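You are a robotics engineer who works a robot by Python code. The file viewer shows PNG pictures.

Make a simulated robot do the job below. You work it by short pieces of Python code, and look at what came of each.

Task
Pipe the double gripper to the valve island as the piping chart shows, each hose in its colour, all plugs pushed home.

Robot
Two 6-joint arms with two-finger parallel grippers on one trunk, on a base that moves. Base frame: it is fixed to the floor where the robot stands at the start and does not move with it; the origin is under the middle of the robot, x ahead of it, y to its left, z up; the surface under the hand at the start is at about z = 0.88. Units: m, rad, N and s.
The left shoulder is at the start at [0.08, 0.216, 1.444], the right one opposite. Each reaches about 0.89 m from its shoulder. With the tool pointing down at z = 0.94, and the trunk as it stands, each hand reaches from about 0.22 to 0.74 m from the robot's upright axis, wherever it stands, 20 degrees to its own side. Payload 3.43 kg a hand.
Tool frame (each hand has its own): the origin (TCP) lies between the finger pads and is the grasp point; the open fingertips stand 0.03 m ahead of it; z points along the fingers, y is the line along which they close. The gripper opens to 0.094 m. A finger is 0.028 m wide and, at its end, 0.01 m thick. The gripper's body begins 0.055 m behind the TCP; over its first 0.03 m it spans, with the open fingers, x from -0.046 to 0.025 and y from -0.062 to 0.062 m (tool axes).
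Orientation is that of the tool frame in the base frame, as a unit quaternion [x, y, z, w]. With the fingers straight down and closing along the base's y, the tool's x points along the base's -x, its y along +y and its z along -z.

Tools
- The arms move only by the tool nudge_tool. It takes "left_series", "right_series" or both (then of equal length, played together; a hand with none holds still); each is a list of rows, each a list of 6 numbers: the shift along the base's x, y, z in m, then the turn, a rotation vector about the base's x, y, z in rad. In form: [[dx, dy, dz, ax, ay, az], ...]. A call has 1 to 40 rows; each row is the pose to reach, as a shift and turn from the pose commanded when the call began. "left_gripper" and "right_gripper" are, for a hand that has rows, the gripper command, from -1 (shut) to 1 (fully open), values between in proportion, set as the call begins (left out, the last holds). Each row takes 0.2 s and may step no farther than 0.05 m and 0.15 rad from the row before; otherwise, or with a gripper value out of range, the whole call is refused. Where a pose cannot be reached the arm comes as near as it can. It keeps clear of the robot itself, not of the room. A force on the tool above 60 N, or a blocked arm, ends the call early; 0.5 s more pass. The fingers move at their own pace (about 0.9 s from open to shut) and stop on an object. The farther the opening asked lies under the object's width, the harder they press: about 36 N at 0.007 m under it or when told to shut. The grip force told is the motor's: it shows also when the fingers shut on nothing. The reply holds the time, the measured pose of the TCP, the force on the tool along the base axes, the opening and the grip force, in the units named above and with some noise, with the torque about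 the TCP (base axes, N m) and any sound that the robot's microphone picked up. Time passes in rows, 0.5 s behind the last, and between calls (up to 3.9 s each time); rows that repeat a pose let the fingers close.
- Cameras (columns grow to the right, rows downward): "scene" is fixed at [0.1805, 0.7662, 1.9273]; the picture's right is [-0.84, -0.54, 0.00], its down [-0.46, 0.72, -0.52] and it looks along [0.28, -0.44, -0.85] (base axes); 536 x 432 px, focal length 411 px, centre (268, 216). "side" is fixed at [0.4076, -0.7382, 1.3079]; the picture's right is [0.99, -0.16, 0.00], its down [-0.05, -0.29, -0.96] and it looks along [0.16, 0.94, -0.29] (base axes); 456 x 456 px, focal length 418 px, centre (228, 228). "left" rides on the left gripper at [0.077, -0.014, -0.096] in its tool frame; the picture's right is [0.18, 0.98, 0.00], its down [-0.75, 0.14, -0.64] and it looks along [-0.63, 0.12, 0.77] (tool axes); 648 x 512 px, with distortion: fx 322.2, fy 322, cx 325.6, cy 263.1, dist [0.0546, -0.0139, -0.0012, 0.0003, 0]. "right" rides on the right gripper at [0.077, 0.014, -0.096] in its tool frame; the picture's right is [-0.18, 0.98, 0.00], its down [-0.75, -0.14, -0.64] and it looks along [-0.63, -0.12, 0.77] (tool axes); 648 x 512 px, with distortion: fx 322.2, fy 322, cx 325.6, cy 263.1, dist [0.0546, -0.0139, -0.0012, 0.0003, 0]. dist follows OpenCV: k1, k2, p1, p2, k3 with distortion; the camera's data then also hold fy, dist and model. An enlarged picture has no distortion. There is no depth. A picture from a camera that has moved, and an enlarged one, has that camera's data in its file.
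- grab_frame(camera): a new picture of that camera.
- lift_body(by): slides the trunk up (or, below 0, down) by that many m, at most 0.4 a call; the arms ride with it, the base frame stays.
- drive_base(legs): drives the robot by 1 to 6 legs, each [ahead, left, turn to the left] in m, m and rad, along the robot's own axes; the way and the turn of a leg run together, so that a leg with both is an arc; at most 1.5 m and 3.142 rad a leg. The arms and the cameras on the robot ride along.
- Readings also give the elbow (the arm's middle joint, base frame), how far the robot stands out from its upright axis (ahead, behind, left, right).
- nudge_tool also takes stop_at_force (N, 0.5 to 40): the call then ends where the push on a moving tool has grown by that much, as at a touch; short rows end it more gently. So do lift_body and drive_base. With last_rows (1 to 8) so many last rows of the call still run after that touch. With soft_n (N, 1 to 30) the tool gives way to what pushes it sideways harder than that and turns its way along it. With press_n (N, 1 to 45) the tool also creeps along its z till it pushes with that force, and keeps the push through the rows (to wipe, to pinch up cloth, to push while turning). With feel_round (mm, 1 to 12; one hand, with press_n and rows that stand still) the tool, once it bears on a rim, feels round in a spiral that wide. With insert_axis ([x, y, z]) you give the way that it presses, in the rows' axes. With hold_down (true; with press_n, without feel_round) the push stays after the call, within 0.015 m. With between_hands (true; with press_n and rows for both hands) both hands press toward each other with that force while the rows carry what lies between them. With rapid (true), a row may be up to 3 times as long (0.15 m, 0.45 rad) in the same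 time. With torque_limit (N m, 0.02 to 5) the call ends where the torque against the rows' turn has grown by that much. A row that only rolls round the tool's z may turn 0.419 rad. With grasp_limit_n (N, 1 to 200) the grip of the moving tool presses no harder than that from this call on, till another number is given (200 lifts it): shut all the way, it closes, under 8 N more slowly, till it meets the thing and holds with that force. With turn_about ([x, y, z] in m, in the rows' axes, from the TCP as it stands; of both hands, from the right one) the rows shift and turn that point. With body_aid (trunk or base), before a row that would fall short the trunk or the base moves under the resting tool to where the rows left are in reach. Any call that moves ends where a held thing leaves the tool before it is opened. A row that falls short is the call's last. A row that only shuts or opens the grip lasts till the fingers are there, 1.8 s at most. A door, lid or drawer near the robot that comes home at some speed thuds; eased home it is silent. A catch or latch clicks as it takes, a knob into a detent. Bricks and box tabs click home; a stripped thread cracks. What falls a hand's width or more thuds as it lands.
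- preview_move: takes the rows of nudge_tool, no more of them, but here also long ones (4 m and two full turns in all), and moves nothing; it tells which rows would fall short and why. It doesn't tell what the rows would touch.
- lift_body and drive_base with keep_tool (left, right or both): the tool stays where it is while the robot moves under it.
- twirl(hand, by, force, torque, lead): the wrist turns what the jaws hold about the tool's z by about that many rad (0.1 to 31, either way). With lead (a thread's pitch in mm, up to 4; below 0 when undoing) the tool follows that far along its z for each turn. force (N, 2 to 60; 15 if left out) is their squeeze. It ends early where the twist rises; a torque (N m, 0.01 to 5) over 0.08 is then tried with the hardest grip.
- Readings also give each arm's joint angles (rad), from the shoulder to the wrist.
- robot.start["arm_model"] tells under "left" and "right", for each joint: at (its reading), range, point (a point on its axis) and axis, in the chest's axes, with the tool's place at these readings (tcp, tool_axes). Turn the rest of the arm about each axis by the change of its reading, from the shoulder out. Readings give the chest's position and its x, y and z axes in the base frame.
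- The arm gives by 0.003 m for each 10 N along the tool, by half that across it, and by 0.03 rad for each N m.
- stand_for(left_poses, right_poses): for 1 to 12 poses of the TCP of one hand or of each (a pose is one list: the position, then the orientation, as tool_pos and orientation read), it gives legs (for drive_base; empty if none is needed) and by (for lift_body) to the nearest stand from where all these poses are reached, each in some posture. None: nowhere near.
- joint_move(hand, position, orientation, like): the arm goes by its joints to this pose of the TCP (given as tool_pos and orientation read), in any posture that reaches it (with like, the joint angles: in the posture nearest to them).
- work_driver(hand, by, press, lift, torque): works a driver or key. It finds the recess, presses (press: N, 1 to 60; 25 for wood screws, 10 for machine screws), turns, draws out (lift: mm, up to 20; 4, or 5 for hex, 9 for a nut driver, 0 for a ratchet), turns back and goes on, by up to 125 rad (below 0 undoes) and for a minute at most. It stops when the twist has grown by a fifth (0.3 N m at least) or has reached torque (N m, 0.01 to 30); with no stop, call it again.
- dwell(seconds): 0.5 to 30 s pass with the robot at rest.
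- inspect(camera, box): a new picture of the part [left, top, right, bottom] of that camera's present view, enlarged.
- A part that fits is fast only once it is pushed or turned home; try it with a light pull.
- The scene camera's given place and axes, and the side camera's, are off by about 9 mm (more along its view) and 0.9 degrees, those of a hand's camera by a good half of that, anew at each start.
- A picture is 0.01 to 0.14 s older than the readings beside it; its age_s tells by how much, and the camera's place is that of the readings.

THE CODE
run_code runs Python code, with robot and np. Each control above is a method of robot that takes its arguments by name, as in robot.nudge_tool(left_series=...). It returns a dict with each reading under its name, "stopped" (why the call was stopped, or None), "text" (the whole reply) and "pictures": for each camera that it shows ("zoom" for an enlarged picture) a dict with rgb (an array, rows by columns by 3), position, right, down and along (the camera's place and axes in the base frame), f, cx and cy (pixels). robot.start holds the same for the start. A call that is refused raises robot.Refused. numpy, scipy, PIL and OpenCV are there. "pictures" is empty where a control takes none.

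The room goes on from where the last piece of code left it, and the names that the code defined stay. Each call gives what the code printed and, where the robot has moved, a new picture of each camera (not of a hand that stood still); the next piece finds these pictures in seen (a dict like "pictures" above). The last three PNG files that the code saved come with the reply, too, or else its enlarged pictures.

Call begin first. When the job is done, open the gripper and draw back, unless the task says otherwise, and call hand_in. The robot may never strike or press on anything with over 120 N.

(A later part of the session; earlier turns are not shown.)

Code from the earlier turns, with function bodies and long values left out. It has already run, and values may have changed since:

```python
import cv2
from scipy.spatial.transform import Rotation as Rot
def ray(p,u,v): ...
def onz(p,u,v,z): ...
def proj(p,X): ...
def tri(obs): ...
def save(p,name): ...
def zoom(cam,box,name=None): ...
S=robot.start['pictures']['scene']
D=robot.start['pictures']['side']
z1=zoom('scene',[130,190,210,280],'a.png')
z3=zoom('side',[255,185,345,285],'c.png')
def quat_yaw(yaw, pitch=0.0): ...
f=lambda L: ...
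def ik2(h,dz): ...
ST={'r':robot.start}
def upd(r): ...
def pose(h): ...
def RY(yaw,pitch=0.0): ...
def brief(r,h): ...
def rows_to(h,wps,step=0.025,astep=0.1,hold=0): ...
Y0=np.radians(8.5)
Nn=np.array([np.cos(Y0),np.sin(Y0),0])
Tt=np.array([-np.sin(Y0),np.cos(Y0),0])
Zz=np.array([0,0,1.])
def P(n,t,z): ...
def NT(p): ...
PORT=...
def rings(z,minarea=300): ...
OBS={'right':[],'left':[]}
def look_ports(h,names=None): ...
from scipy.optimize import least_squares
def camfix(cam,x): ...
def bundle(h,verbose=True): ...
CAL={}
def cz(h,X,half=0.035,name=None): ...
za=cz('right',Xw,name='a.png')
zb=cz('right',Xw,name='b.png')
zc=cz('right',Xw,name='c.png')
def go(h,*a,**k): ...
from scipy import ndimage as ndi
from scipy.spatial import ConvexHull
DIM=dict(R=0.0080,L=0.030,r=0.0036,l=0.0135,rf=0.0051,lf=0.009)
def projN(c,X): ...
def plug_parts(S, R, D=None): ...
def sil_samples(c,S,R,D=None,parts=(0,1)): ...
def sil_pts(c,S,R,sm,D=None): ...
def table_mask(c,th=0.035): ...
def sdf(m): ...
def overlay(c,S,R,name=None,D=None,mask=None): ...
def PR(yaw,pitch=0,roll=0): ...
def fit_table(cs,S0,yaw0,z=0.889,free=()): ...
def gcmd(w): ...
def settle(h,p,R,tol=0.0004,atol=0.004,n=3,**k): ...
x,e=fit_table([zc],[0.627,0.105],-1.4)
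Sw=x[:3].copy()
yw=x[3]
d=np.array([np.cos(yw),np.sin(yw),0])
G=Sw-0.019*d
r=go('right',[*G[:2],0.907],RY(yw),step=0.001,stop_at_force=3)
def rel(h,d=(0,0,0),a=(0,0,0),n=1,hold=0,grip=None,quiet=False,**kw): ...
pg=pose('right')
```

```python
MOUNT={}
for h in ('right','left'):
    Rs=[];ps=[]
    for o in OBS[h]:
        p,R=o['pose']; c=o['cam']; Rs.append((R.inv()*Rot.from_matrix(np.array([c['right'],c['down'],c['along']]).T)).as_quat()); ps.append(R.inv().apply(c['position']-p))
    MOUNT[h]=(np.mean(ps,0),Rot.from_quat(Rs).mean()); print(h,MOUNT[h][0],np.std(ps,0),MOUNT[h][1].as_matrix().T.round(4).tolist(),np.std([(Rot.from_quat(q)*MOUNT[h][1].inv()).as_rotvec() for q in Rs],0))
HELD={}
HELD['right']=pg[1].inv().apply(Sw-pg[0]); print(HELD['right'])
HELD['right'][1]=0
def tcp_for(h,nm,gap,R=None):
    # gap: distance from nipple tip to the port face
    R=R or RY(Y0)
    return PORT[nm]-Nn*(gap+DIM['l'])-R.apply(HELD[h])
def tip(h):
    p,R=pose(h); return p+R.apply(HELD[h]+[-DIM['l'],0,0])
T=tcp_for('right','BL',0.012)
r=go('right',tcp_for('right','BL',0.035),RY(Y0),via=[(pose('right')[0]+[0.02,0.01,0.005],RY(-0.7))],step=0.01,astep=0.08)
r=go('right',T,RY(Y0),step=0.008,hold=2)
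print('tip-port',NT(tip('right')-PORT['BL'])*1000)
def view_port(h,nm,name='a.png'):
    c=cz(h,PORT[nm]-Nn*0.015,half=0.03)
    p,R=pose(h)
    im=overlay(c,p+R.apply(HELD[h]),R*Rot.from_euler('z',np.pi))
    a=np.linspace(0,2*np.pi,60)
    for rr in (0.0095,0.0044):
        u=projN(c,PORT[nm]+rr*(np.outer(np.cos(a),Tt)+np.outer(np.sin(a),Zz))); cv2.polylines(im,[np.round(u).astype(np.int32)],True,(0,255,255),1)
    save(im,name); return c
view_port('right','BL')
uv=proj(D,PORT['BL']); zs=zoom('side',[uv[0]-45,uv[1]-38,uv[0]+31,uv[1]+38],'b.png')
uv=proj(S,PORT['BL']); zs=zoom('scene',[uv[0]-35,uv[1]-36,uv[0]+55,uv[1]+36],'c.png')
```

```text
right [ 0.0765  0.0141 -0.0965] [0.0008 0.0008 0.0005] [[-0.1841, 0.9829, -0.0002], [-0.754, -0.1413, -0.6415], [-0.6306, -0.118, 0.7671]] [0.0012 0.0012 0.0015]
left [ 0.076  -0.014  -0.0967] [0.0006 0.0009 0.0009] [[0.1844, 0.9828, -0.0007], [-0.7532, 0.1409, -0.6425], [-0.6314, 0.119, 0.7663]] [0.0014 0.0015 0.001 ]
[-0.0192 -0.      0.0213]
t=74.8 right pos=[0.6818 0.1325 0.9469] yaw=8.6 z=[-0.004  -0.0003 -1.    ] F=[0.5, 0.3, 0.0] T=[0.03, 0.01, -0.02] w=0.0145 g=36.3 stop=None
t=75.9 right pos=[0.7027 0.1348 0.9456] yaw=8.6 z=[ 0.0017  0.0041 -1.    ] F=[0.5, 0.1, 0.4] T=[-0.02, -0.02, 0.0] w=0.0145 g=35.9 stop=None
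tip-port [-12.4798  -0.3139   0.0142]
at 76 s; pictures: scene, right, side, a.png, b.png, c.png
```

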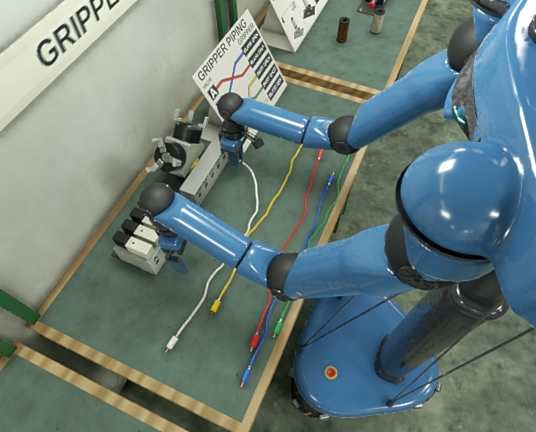

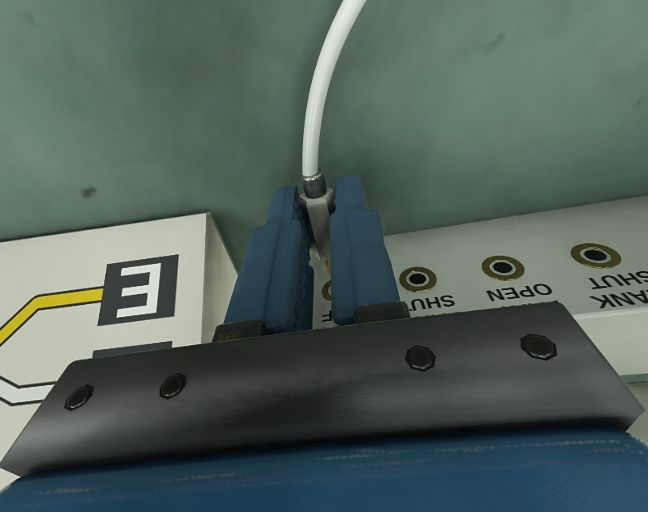

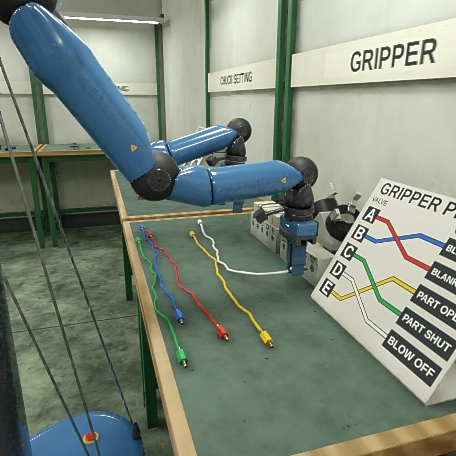

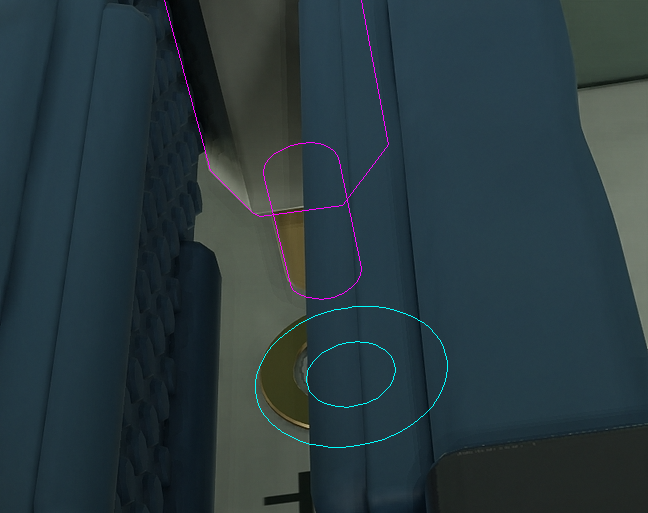

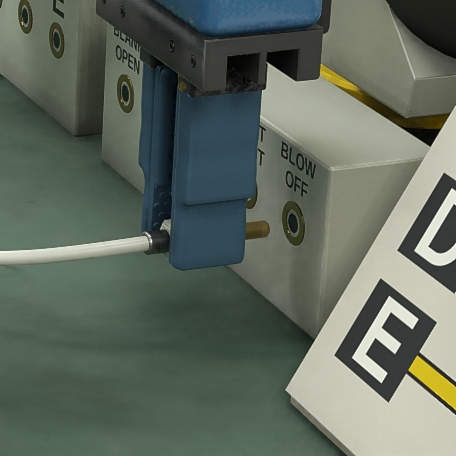

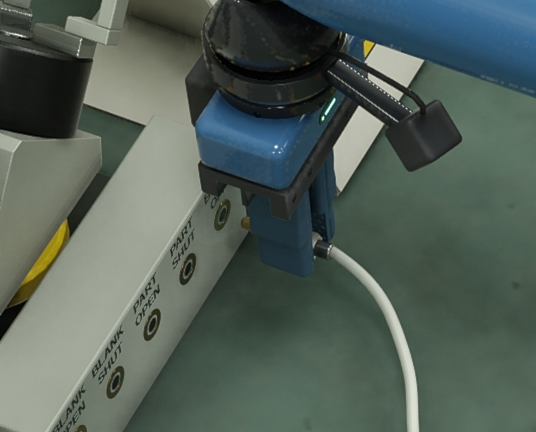

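```python
def st(h,nm): 
    r=ST['r']; print('   tip-port mm',(NT(tip(h)-PORT[nm])*1000).round(1),'F ntz',NT(np.array(r[h+'_wrist_force'])).round(1))
rel('right',Nn*0.010,n=3); st('right','BL')
r=rel('right',Nn*0.017,n=12,stop_at_force=8); st('right','BL')
print(r['text'].split('\n')[-3:])
view_port('right','BL')
uv=proj(D,PORT['BL']); zs=zoom('side',[uv[0]-45,uv[1]-38,uv[0]+31,uv[1]+38],'b.png')
```

```text
t=76.9 right pos=[0.7143 0.135  0.9454] yaw=8.7 z=[ 0.0017  0.0041 -1.    ] F=[-1.0, -0.3, -0.2] T=[0.03, 0.0, -0.05] w=0.0145 g=35.7 stop=None
   tip-port mm [-1.  -1.8 -0.2] F ntz [-1.  -0.1 -0.2]
t=79.8 right pos=[0.7222 0.1378 0.9466] yaw=8.6 z=[-0.0044  0.0057 -1.    ] F=[-2.3, 1.4, 0.7] T=[0.01, 0.03, 0.03] w=0.0145 g=35.3 stop=stopped in row 12 (right hand): the force on the tool changed by as much as was asked; the commanded pose now lies on the row's line, as far along as the tool got
   tip-port mm [ 7.1 -0.2  0.8] F ntz [-2.1  1.7  0.7]
['chest position: [0.0822, 0.2366, 1.4689]', 'chest axes: [[0.9891, 0.1472, 0.0006], [-0.1472, 0.9891, -0.0002], [-0.0006, 0.0001, 1.0]]', "stopped in row 12 (right hand): the force on the tool changed by as much as was asked; the commanded pose now lies on the row's line, as far along as the tool got"]
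at 80 s; pictures: scene, right, side, a.png, b.png
```

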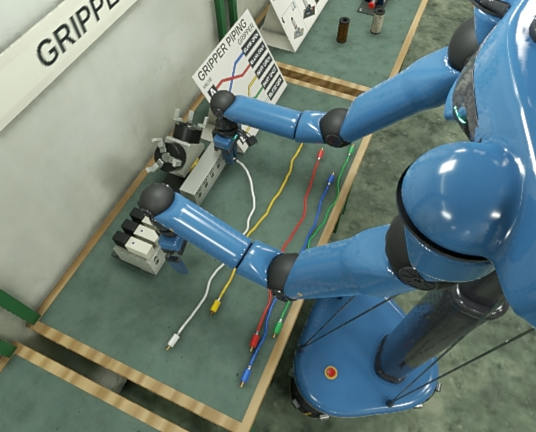

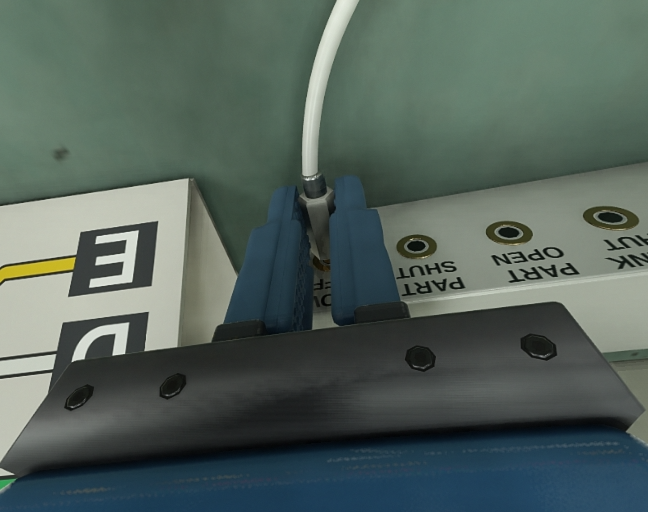

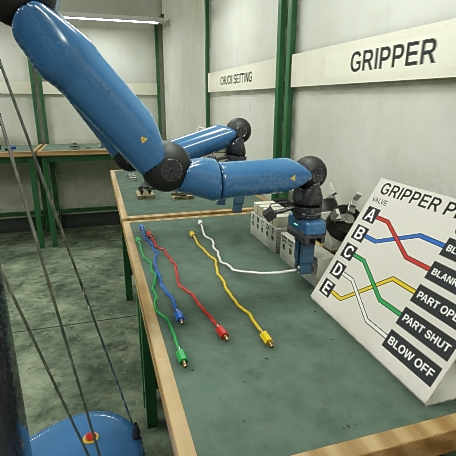

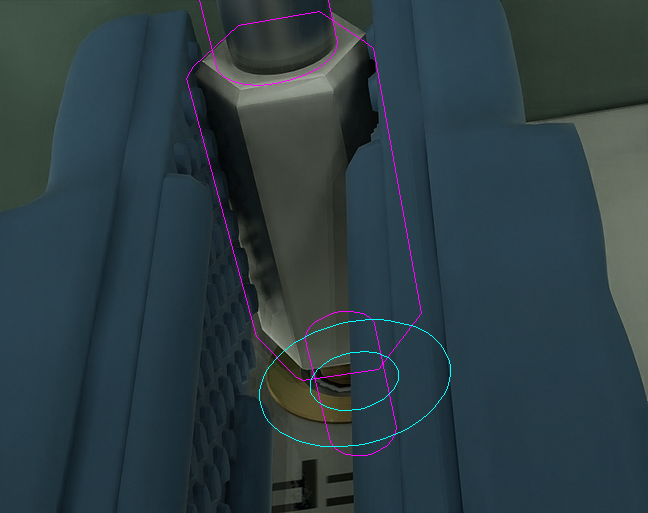

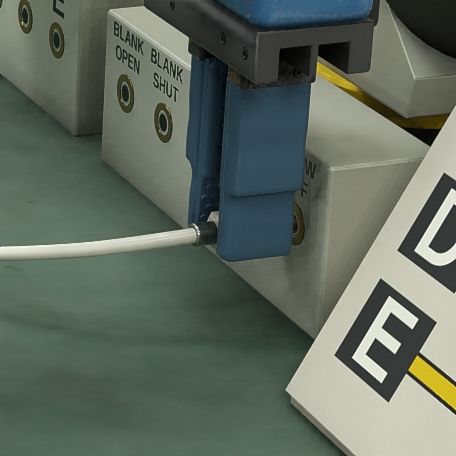

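```python
def cpose_from(c,h):
    Rc=Rot.from_matrix(np.array([c['right'],c['down'],c['along']]).T); R=Rc*MOUNT[h][1].inv()
    return np.array(c['position'])-R.apply(MOUNT[h][0]),R
def cpose(h): return cpose_from(robot.grab_frame(camera=h)['pictures'][h],h)
def st(h,nm):
    r=ST['r']; p,R=cpose(h); t2=p+R.apply(HELD[h]+[-DIM['l'],0,0])
    print('   tip-port mm',(NT(tip(h)-PORT[nm])*1000).round(1),'by cam',(NT(t2-PORT[nm])*1000).round(1),'rot',(R*RY(Y0).inv()).as_rotvec().round(3),'F ntz',NT(np.array(r[h+'_wrist_force'])).round(1))
st('right','BL')
r=rel('right',hold=9,press_n=20,insert_axis=[float(v) for v in Nn]); st('right','BL')
print(r['text'])
view_port('right','BL')
uv=proj(D,PORT['BL']); zs=zoom('side',[uv[0]-45,uv[1]-38,uv[0]+31,uv[1]+38],'b.png')
```

```text
tip-port mm [ 7.1 -0.2  0.8] by cam [ 7.8 -0.5  0.1] rot [0.006 0.006 0.003] F ntz [-2.1  1.7  0.7]
t=81.9 right pos=[0.7282 0.137  0.9471] yaw=8.6 z=[-0.0081  0.0014 -1.    ] F=[-19.9, -1.7, 5.1] T=[0.03, 0.23, -0.06] w=0.0145 g=36.1 stop=None
   ! heard: snap
   tip-port mm [12.8 -1.9  1.2] by cam [14.1 -0.7  0.7] rot [0.001 0.01  0.001] F ntz [-19.9   1.3   5.1]
t: 81.9
left_tool_pos: [0.6011, 0.4911, 1.0165]
left_orientation: [-0.166, 0.984, -0.005, -0.065]
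left_wrist_force: [-0.6, 0.4, -0.3]
left_mean force: [-0.15, -0.2, 0.11]
left_ft_torque: [0.04, 0.02, -0.01]
left_width: 0.0938
left_grasp_force: 0.0
left_joint angles: [-0.075, 0.443, 0.0, 1.435, 0.026, -2.011, 0.272]
left_elbow: [0.3171, 0.476, 1.159]
right_tool_pos: [0.7282, 0.137, 0.9471]
right_orientation: [-0.075, 0.997, 0.001, -0.004]
right_wrist_force: [-19.9, -1.7, 5.1]
right_mean force: [-13.82, -1.12, 3.73]
right_ft_torque: [0.03, 0.23, -0.06]
right_width: 0.0145
right_grasp_force: 36.1
right_joint angles: [-0.042, 0.595, 0.0, 0.967, 0.003, -1.576, 0.04]
right_elbow: [0.4228, 0.0792, 1.1901]
right joints allow a turn about the tool's z of: [2.967, -2.967]
trunk travel left (down, up): [-0.8, 0.04]
robot x, y, heading: [0.0844, 0.2358, 0.147]
stands out: [0.672, 0.399, 0.366, 0.363]
chest position: [0.0784, 0.2349, 1.4688]
chest axes: [[0.9891, 0.1469, 0.0032], [-0.1469, 0.9891, -0.0003], [-0.0032, -0.0002, 1.0]]
heard: snap
at 82 s; pictures: scene, right, side, a.png, b.png
```

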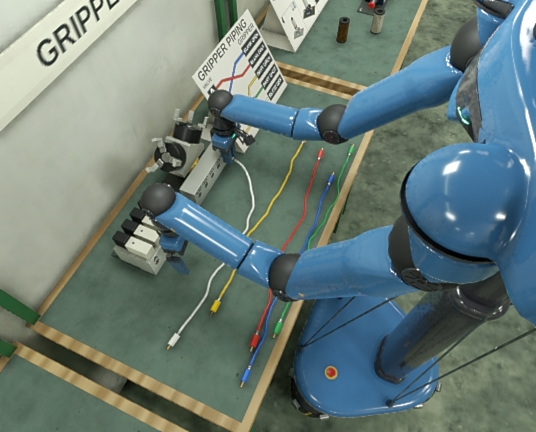

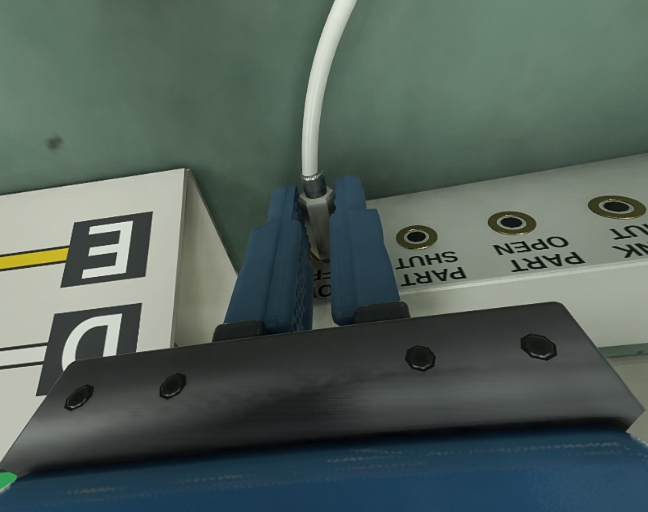

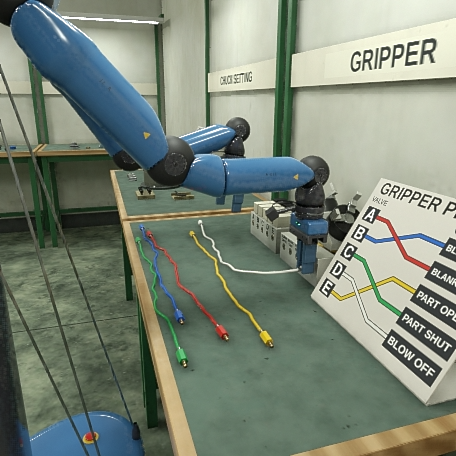

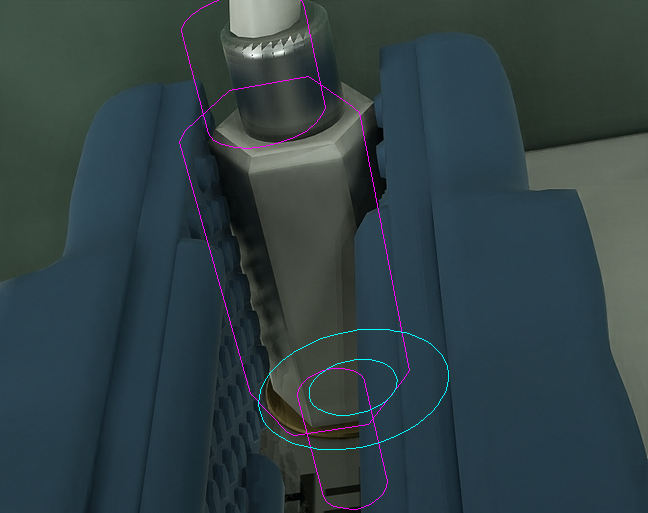

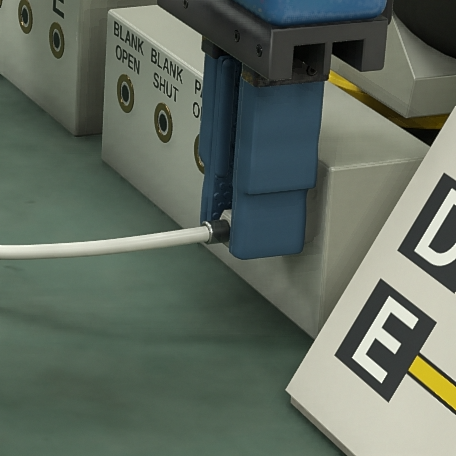

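```python
for i in range(6):
    r=rel('right',-Nn*0.002,hold=1,quiet=True); st('right','BL')
    if np.array(r['right_wrist_force'])@Nn>4: break
```

```text
tip-port mm [12.8 -1.9  1.2] by cam [14.1 -0.6  0.7] rot [0.001 0.009 0.001] F ntz [-17.4  -2.2   5. ]
   tip-port mm [12.7 -1.9  1.1] by cam [12.8 -1.9  0.9] rot [ 0.001  0.008 -0.001] F ntz [-12.1   1.4   3.1]
   tip-port mm [12.7 -1.9  1.1] by cam [13.8 -0.4  0.3] rot [0.002 0.004 0.002] F ntz [-10.8   1.8   4.4]
   tip-port mm [12.7 -2.   1.1] by cam [13.  -1.6  2. ] rot [-0.001 -0.001 -0.001] F ntz [-6.   1.8  4.3]
   tip-port mm [12.8 -2.1  1.2] by cam [13.1 -1.6  1.9] rot [ 0.    -0.002  0.   ] F ntz [-3.2  1.4  1.4]
   tip-port mm [12.7 -1.9  1.2] by cam [14.6 -0.1  0.6] rot [ 0.003 -0.008  0.003] F ntz [ 2.7  1.8 -0.5]
at 85 s; pictures: scene, left, side
```

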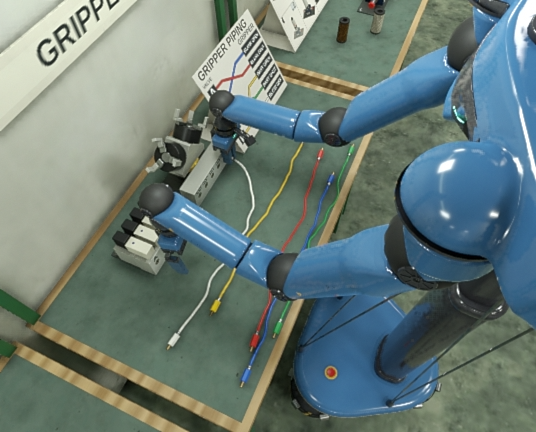

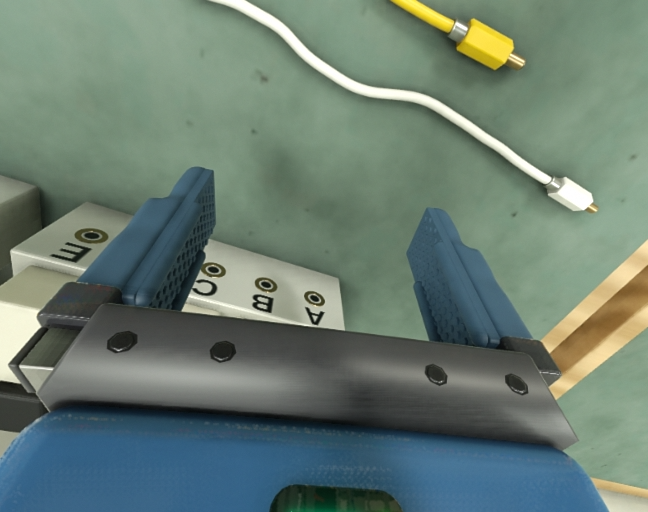

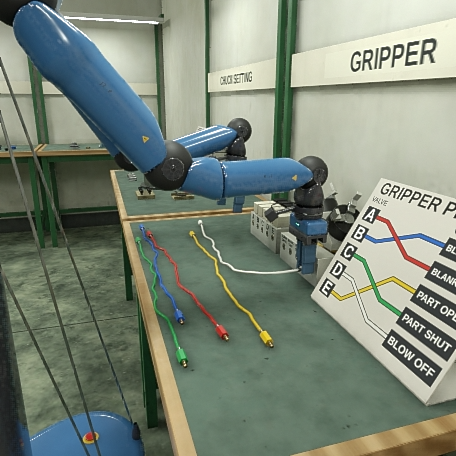

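```python
r=rel('right',-Nn*0.002,hold=2,quiet=True); st('right','BL')
r=rel('right',Nn*0.003,hold=1,quiet=True); st('right','BL')
r=rel('right',grip=gcmd(0.028),hold=3)
r=rel('right',-Nn*0.008+Zz*0.04,n=4,hold=1)
c=cz('right',PORT['BL']-Nn*0.015,name='a.png')
uv=proj(D,PORT['BL']); zs=zoom('side',[uv[0]-45,uv[1]-38,uv[0]+31,uv[1]+38],'b.png')
```

```text
tip-port mm [12.9 -0.8  1.5] by cam [14.2 -1.5  1. ] rot [ 0.003 -0.014  0.002] F ntz [ 7.1  1.  -0.7]
   tip-port mm [12.9 -0.8  1.4] by cam [13.8 -0.9 -0.2] rot [ 0.003 -0.007  0.001] F ntz [0.6 1.7 0.3]
t=88.0 right pos=[0.7273 0.1376 0.9465] yaw=8.6 z=[ 0.0058  0.0024 -1.    ] F=[-0.3, 0.1, -0.5] T=[0.0, -0.02, 0.0] w=0.028 g=0.1 stop=None
t=89.2 right pos=[0.7192 0.1353 0.9854] yaw=8.6 z=[ 0.0058  0.0024 -1.    ] F=[-0.1, -0.4, -0.2] T=[0.02, 0.01, -0.02] w=0.028 g=0.0 stop=None
at 89 s; pictures: scene, right, side, a.png, b.png
```

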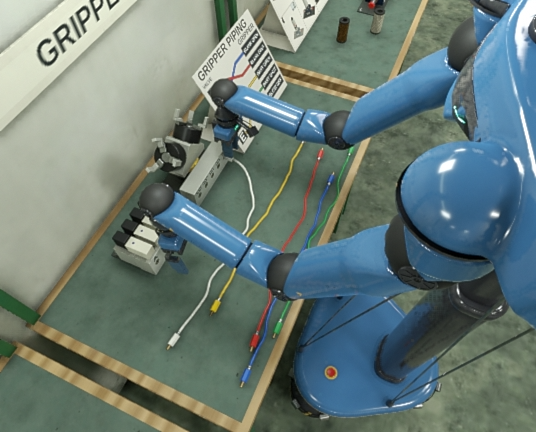

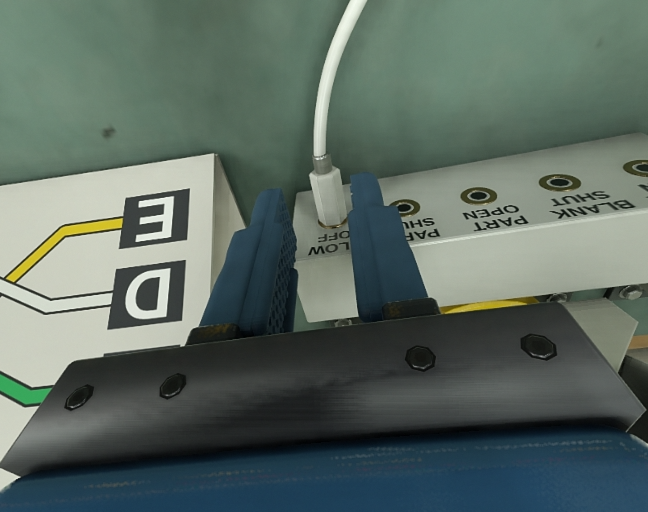

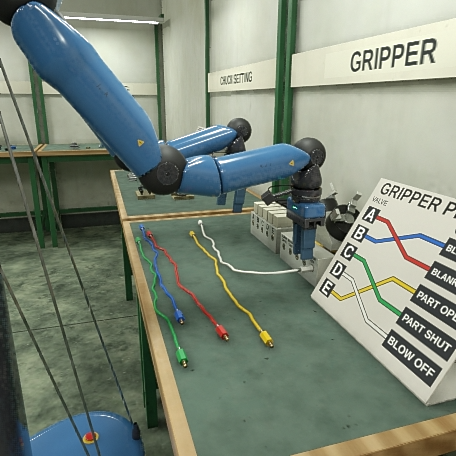

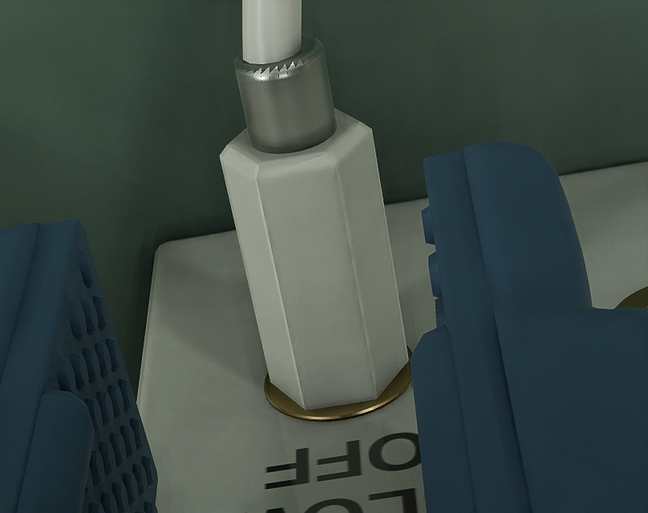

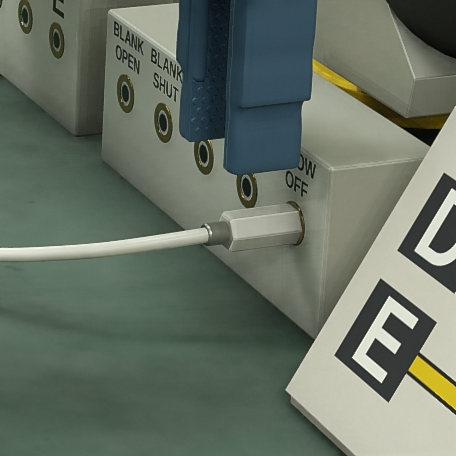

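```python
r=go('right',P(0.62,-0.06,0.99),RY(Y0-0.6),via=[(P(0.69,0.02,0.99),RY(Y0))],grip=gcmd(0.034))
def guess(h,uv_tip,uv_rear,p=None):
    p=p or camfix(robot.grab_frame(camera=h)['pictures'][h],CAL[h])
    a=onz(p,*uv_tip,0.8885); b=onz(p,*uv_rear,0.8885); d=(a-b)/np.linalg.norm(a-b)
    return a-d*DIM['l'],np.arctan2(d[1],d[0])
def dirv(y): return np.array([np.cos(y),np.sin(y),0])
def locate(h,S0,y0,name='a.png',z=0.8885):
    c=cz(h,S0-0.01*dirv(y0),half=0.04)
    x,e=fit_table([c],S0,y0,z=z)
    overlay(c,x[:3],PR(x[3],0,x[4]),name,mask=table_mask(c))
    print('plug',x[:3],NT(x[:3]),'yaw',round(np.degrees(x[3]),1),'roll',round(x[4],2),'err',round(e,2),'moved mm',((x[:3]-S0)*1000).round(1))
    return x[:3].copy(),x[3],c
def hover(h,S0,y0,z=0.945,w=0.034,via=()):
    G=S0-0.019*dirv(y0)
    return go(h,[*G[:2],z],RY(y0),grip=gcmd(w),hold=3,via=via)
S1,y1=guess('left',(597,210),(553,186)); print(S1,np.degrees(y1))
hover('left',S1,y1,via=[(P(0.61,0.52,0.98),RY(Y0+0.5))])
S1,y1,c=locate('left',S1,y1)
```

```text
t=91.3 right pos=[0.6218 0.0324 0.9913] yaw=-26.1 z=[-0.001   0.0043 -1.    ] F=[0.4, -0.5, -0.7] T=[-0.02, 0.02, -0.02] w=0.0336 g=0.1 stop=None
[0.5308 0.6894 0.8885] 93.9327445026423
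t=95.2 left pos=[0.5319 0.6716 0.9455] yaw=94.1 z=[-0.0027 -0.0029 -1.    ] F=[-0.3, -0.1, 0.2] T=[0.01, 0.01, -0.02] w=0.0345 g=0.1 stop=None
plug [0.5327 0.6917 0.8885] [0.6291 0.6053 0.8885] yaw 91.4 roll 0.07 err 0.62 moved mm [1.9 2.2 0. ]
at 95 s; pictures: scene, right, left, side, a.png
```

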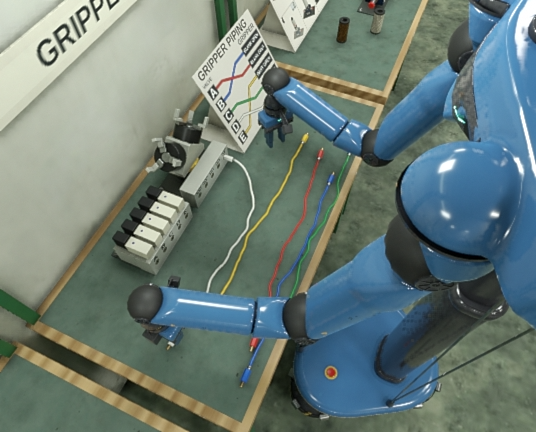

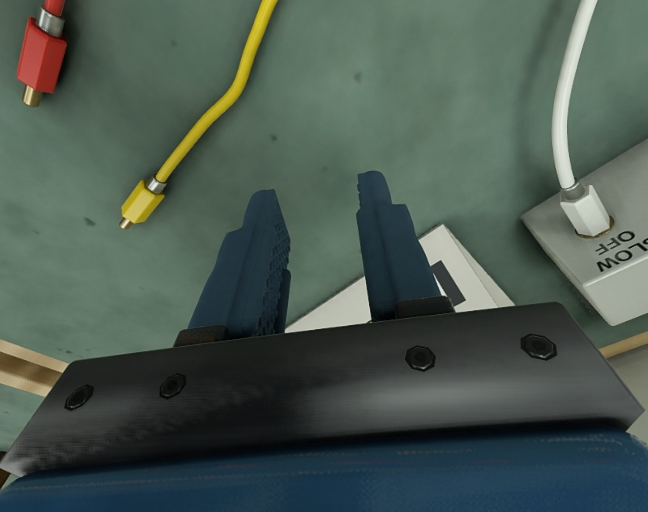

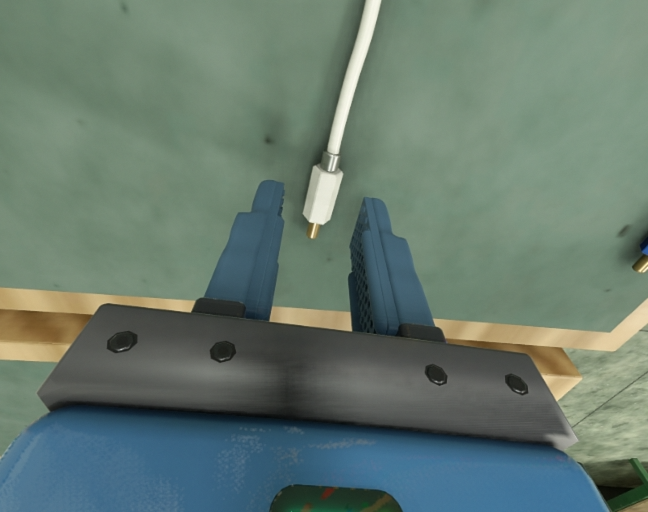

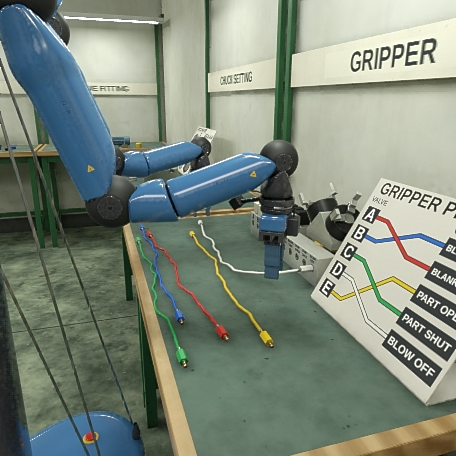

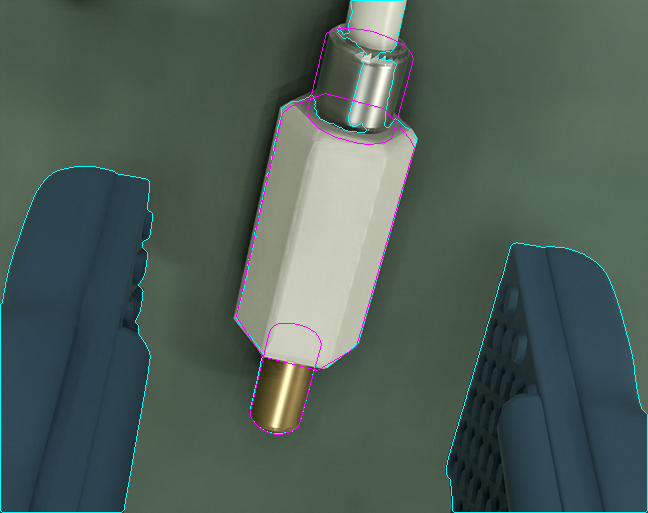

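```python
def chroma(c):
    im=cv2.GaussianBlur(c['rgb'].astype(np.float32),(0,0),1.2)+6
    return im/im.sum(2,keepdims=True),im.sum(2)
def table_mask(c,th=0.035):
    ch,s=chroma(c)
    tb=(ch[...,1]>ch[...,2]+0.02)&(ch[...,1]>ch[...,0]+0.03)&(ch[...,1]<0.45)
    med=np.median(ch[tb],0); br=s/np.median(s[tb])
    m=(np.linalg.norm(ch-med,axis=2)>th)|(br>1.6)
    return ndi.binary_opening(m,iterations=2)
TOUCH={'right':[0.9098],'left':[]}
def descend(h,S0,y0,back=0.019):
    G=S0-back*dirv(y0)
    go(h,[*G[:2],0.917],RY(y0),step=0.01,hold=1)
    r=rel(h,(0,0,-0.011),n=11,stop_at_force=3,quiet=True)
    TOUCH[h].append(pose(h)[0][2])
    rel(h,(0,0,0.0013),hold=1)
    return G
def held_view(h,name):
    p,R=cpose(h); c=cz(h,p+R.apply(HELD[h]+[0.008,0,0]),half=0.035)
    overlay(c,p+R.apply(HELD[h]),R*Rot.from_euler('z',np.pi),name); return c
def grip(h,S0,y0):
    S2,y2,c=locate(h,S0,y0,'a.png')
    p,R=cpose(h)
    # rescale along the view ray so that the plug's axis lies at the known height over the touched table
    o=c['position']; a=R.inv().apply(o-p); b=R.inv().apply(S2-p)
    k=(0.0218-a[2])/(b[2]-a[2]); H=a+(b-a)*k
    print('in tool',b,'->',H,'yaw diff',np.degrees(y2-y0).round(1))
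    H[1]=0; HELD[h]=H
    rel(h,grip=-1,hold=4)
    rel(h,(0,0,0.036),n=4,hold=1)
    held_view(h,'b.png')
descend('left',S1,y1)
grip('left',S1,y1)
```

```text
t=96.2 left pos=[0.5332 0.6733 0.9169] yaw=91.5 z=[ 0.0029 -0.0028 -1.    ] F=[-0.3, 0.5, 0.3] T=[0.0, -0.02, -0.04] w=0.0345 g=0.1 stop=None
t=98.6 left pos=[0.5324 0.6724 0.9104] yaw=91.5 z=[ 0.0014 -0.0014 -1.    ] F=[0.2, 0.0, 0.3] T=[-0.01, 0.04, -0.01] w=0.0342 g=0.2 stop=stopped in row 10 (left hand): the force on the tool changed by as much as was asked; the commanded pose now lies on the row's line, as far along as the tool got
t=99.1 left pos=[0.5332 0.6744 0.9113] yaw=91.5 z=[ 0.0014 -0.0014 -1.    ] F=[0.7, -0.7, -0.1] T=[0.04, -0.01, 0.0] w=0.0344 g=0.0 stop=None
plug [0.5314 0.6918 0.8885] [0.6278 0.6057 0.8885] yaw 89.1 roll -0.12 err 2.15 moved mm [-1.3  0.1  0. ]
in tool [-0.0197  0.0029  0.0224] -> [-0.0192  0.0028  0.0218] yaw diff -2.2
t=100.9 left pos=[0.5335 0.6744 0.9118] yaw=91.5 z=[ 0.0014 -0.0014 -1.    ] F=[0.3, -0.2, 0.7] T=[-0.01, 0.02, -0.01] w=0.0146 g=36.4 stop=None
t=102.1 left pos=[0.5329 0.6726 0.9487] yaw=91.5 z=[ 0.0014 -0.0014 -1.    ] F=[-0.4, -0.5, 0.5] T=[0.02, 0.0, -0.01] w=0.0146 g=36.6 stop=None
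at 102 s; pictures: scene, left, side, a.png, b.png
```

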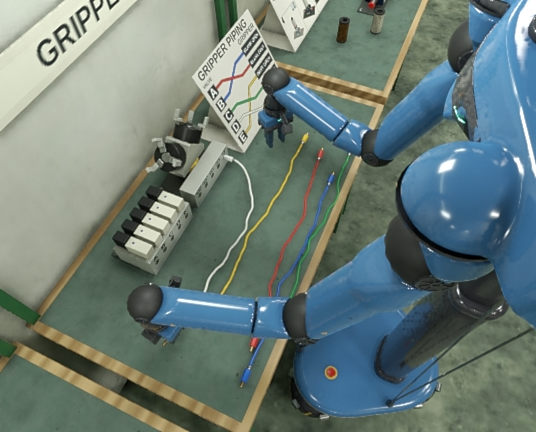

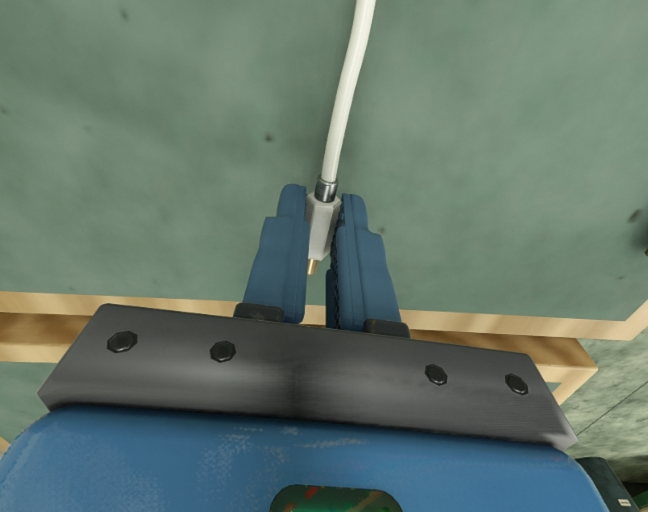

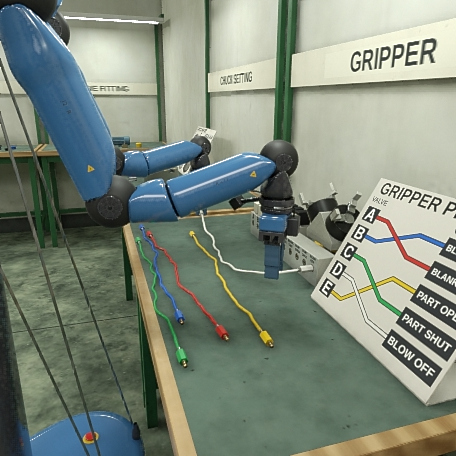

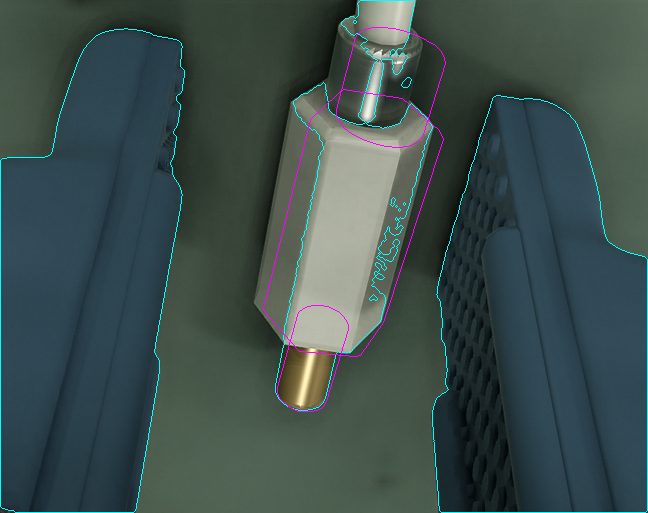

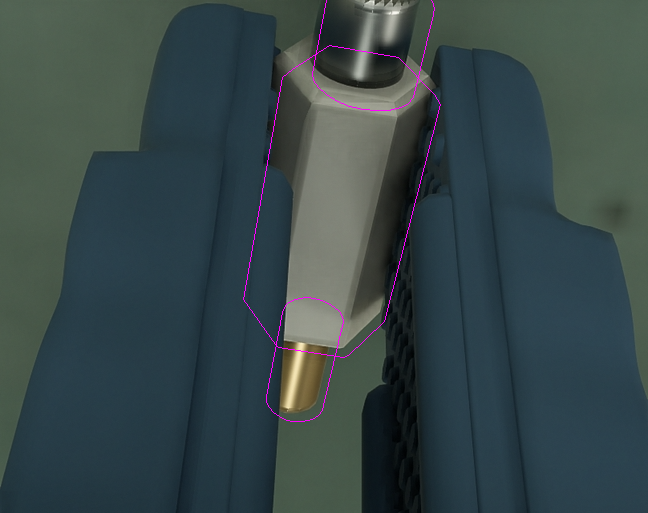

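```python
HELD['left']=np.array([-0.019,0,0.0225])
r=go('left',P(0.66,0.40,1.0),RY(Y0+0.6),via=[(P(0.64,0.54,1.0),RY(Y0+1.3))],step=0.012,astep=0.06)
```

```text
t=106.9 left pos=[0.5948 0.4927 0.999 ] yaw=42.6 z=[ 0.0059 -0.0041 -1.    ] F=[0.2, 0.6, -0.6] T=[0.03, -0.01, 0.02] w=0.0146 g=35.7 stop=None
at 107 s; pictures: scene, left, side
```

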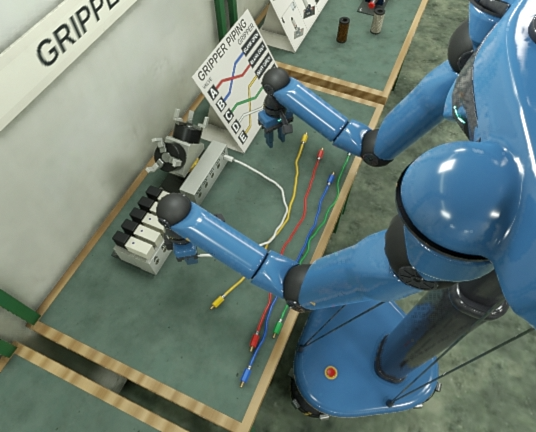

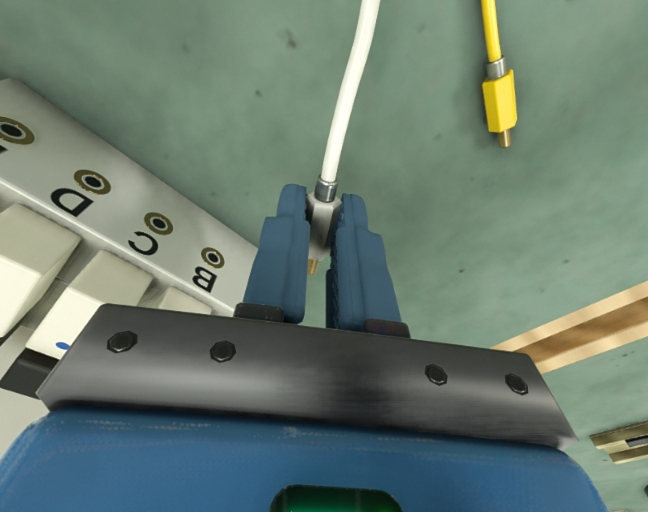

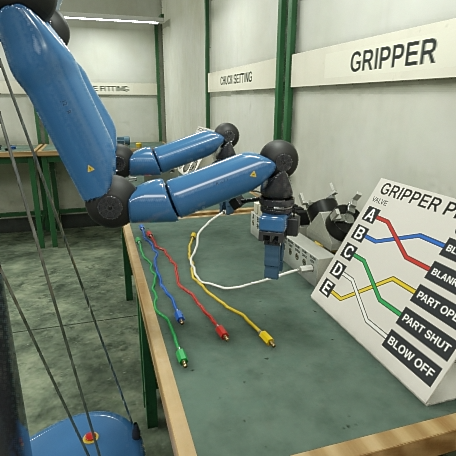

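```python
def view_port(h,nm,name='a.png',half=0.04):
    c=cz(h,PORT[nm]-Nn*0.012,half=half)
    p,R=cpose_from(c0(h),h)
    im=overlay(c,p+R.apply(HELD[h]),R*Rot.from_euler('z',np.pi))
    a=np.linspace(0,2*np.pi,60)
    for q in PORT:
      if np.linalg.norm(PORT[q]-PORT[nm])<0.05:
        for rr in (0.009,0.0044):
            u=projN(c,PORT[q]+rr*(np.outer(np.cos(a),Tt)+np.outer(np.sin(a),Zz))); cv2.polylines(im,[np.round(u).astype(np.int32)],True,(0,255,255),1)
    save(im,name); return c
def c0(h): return robot.grab_frame(camera=h)['pictures'][h]
def sideview(nm,name='b.png'):
    uv=proj(D,PORT[nm]); return zoom('side',[uv[0]-45,uv[1]-38,uv[0]+31,uv[1]+38],name)
def sceneview(nm,name='c.png'):
    uv=proj(S,PORT[nm]); return zoom('scene',[uv[0]-35,uv[1]-36,uv[0]+55,uv[1]+36],name)
def approach(h,nm,via=(),gap=0.008):
    go(h,tcp_for(h,nm,0.025),RY(Y0),via=via,step=0.012,astep=0.06)
    go(h,tcp_for(h,nm,gap),RY(Y0),step=0.006,hold=1); st(h,nm)
    view_port(h,nm); sideview(nm); sceneview(nm)
approach('left','D',via=[(tcp_for('left','D',0.03)+Zz*0.04,RY(Y0))])
```

```text
t=110.2 left pos=[0.6506 0.4097 0.9472] yaw=8.9 z=[-0.0021  0.0018 -1.    ] F=[0.3, -0.1, -0.1] T=[0.01, -0.01, -0.02] w=0.0146 g=36.0 stop=None
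t=111.0 left pos=[0.6677 0.4097 0.9488] yaw=8.5 z=[-0.002  -0.0001 -1.    ] F=[-0.3, 0.6, -0.8] T=[0.02, -0.01, 0.01] w=0.0146 g=35.9 stop=None
   tip-port mm [-8.6 -0.8  0.6] by cam [-7.5 -0.7  0.7] rot [ 0.     0.002 -0.001] F ntz [-0.2  0.6 -0.8]
at 111 s; pictures: scene, left, side, a.png, b.png, c.png
```

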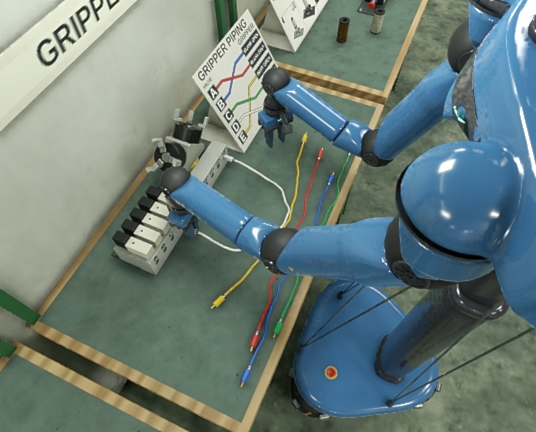

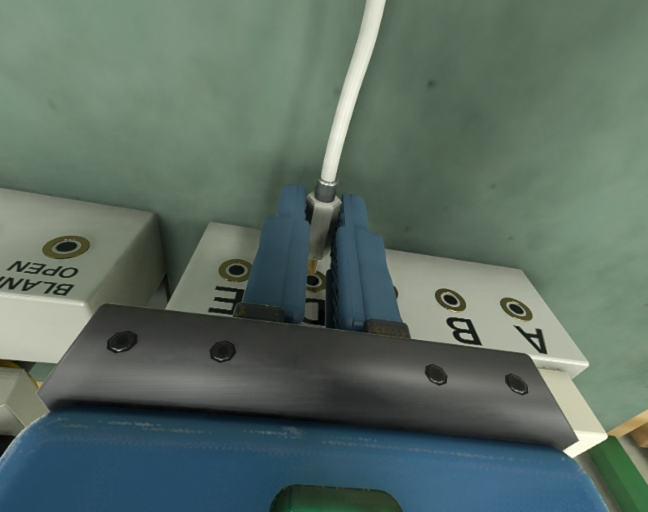

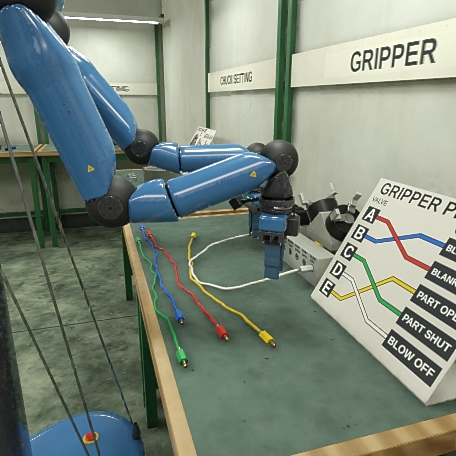

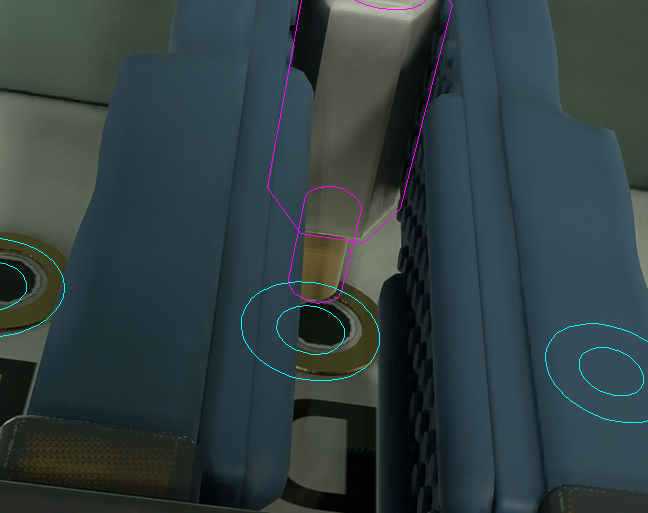

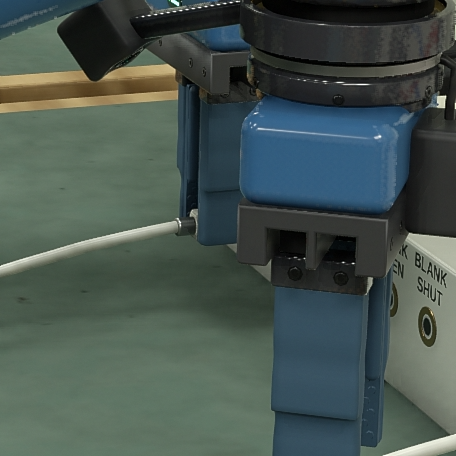

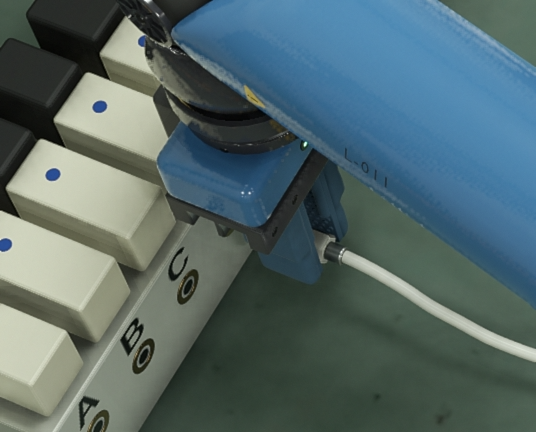

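```python
for a,b in [((245,32),(187,134)),((209,85),(159,119)),((348,122),(103,240))]:
    X,e=tri([(z1,*a),(z3,*b)]); print(NT(X),e)
r=go('right',P(0.55,-0.12,0.99),RY(Y0-1.2))
sideview('D','a.png');
```

```text
[0.8164 0.2614 0.993 ] [0.007818060713826376, 0.007818060713826404]
[0.8158 0.301  0.9932] [0.007716806345870729, 0.007716806345870605]
[0.7611 0.2611 0.9291] [0.0072774829668020855, 0.007277482966801916]
t=112.8 right pos=[ 0.5614 -0.0378  0.9896] yaw=-60.3 z=[ 0.0027  0.0007 -1.    ] F=[0.5, -1.0, -0.8] T=[-0.01, 0.01, 0.01] w=0.0336 g=0.0 stop=None
at 113 s; pictures: scene, right, side, a.png
```

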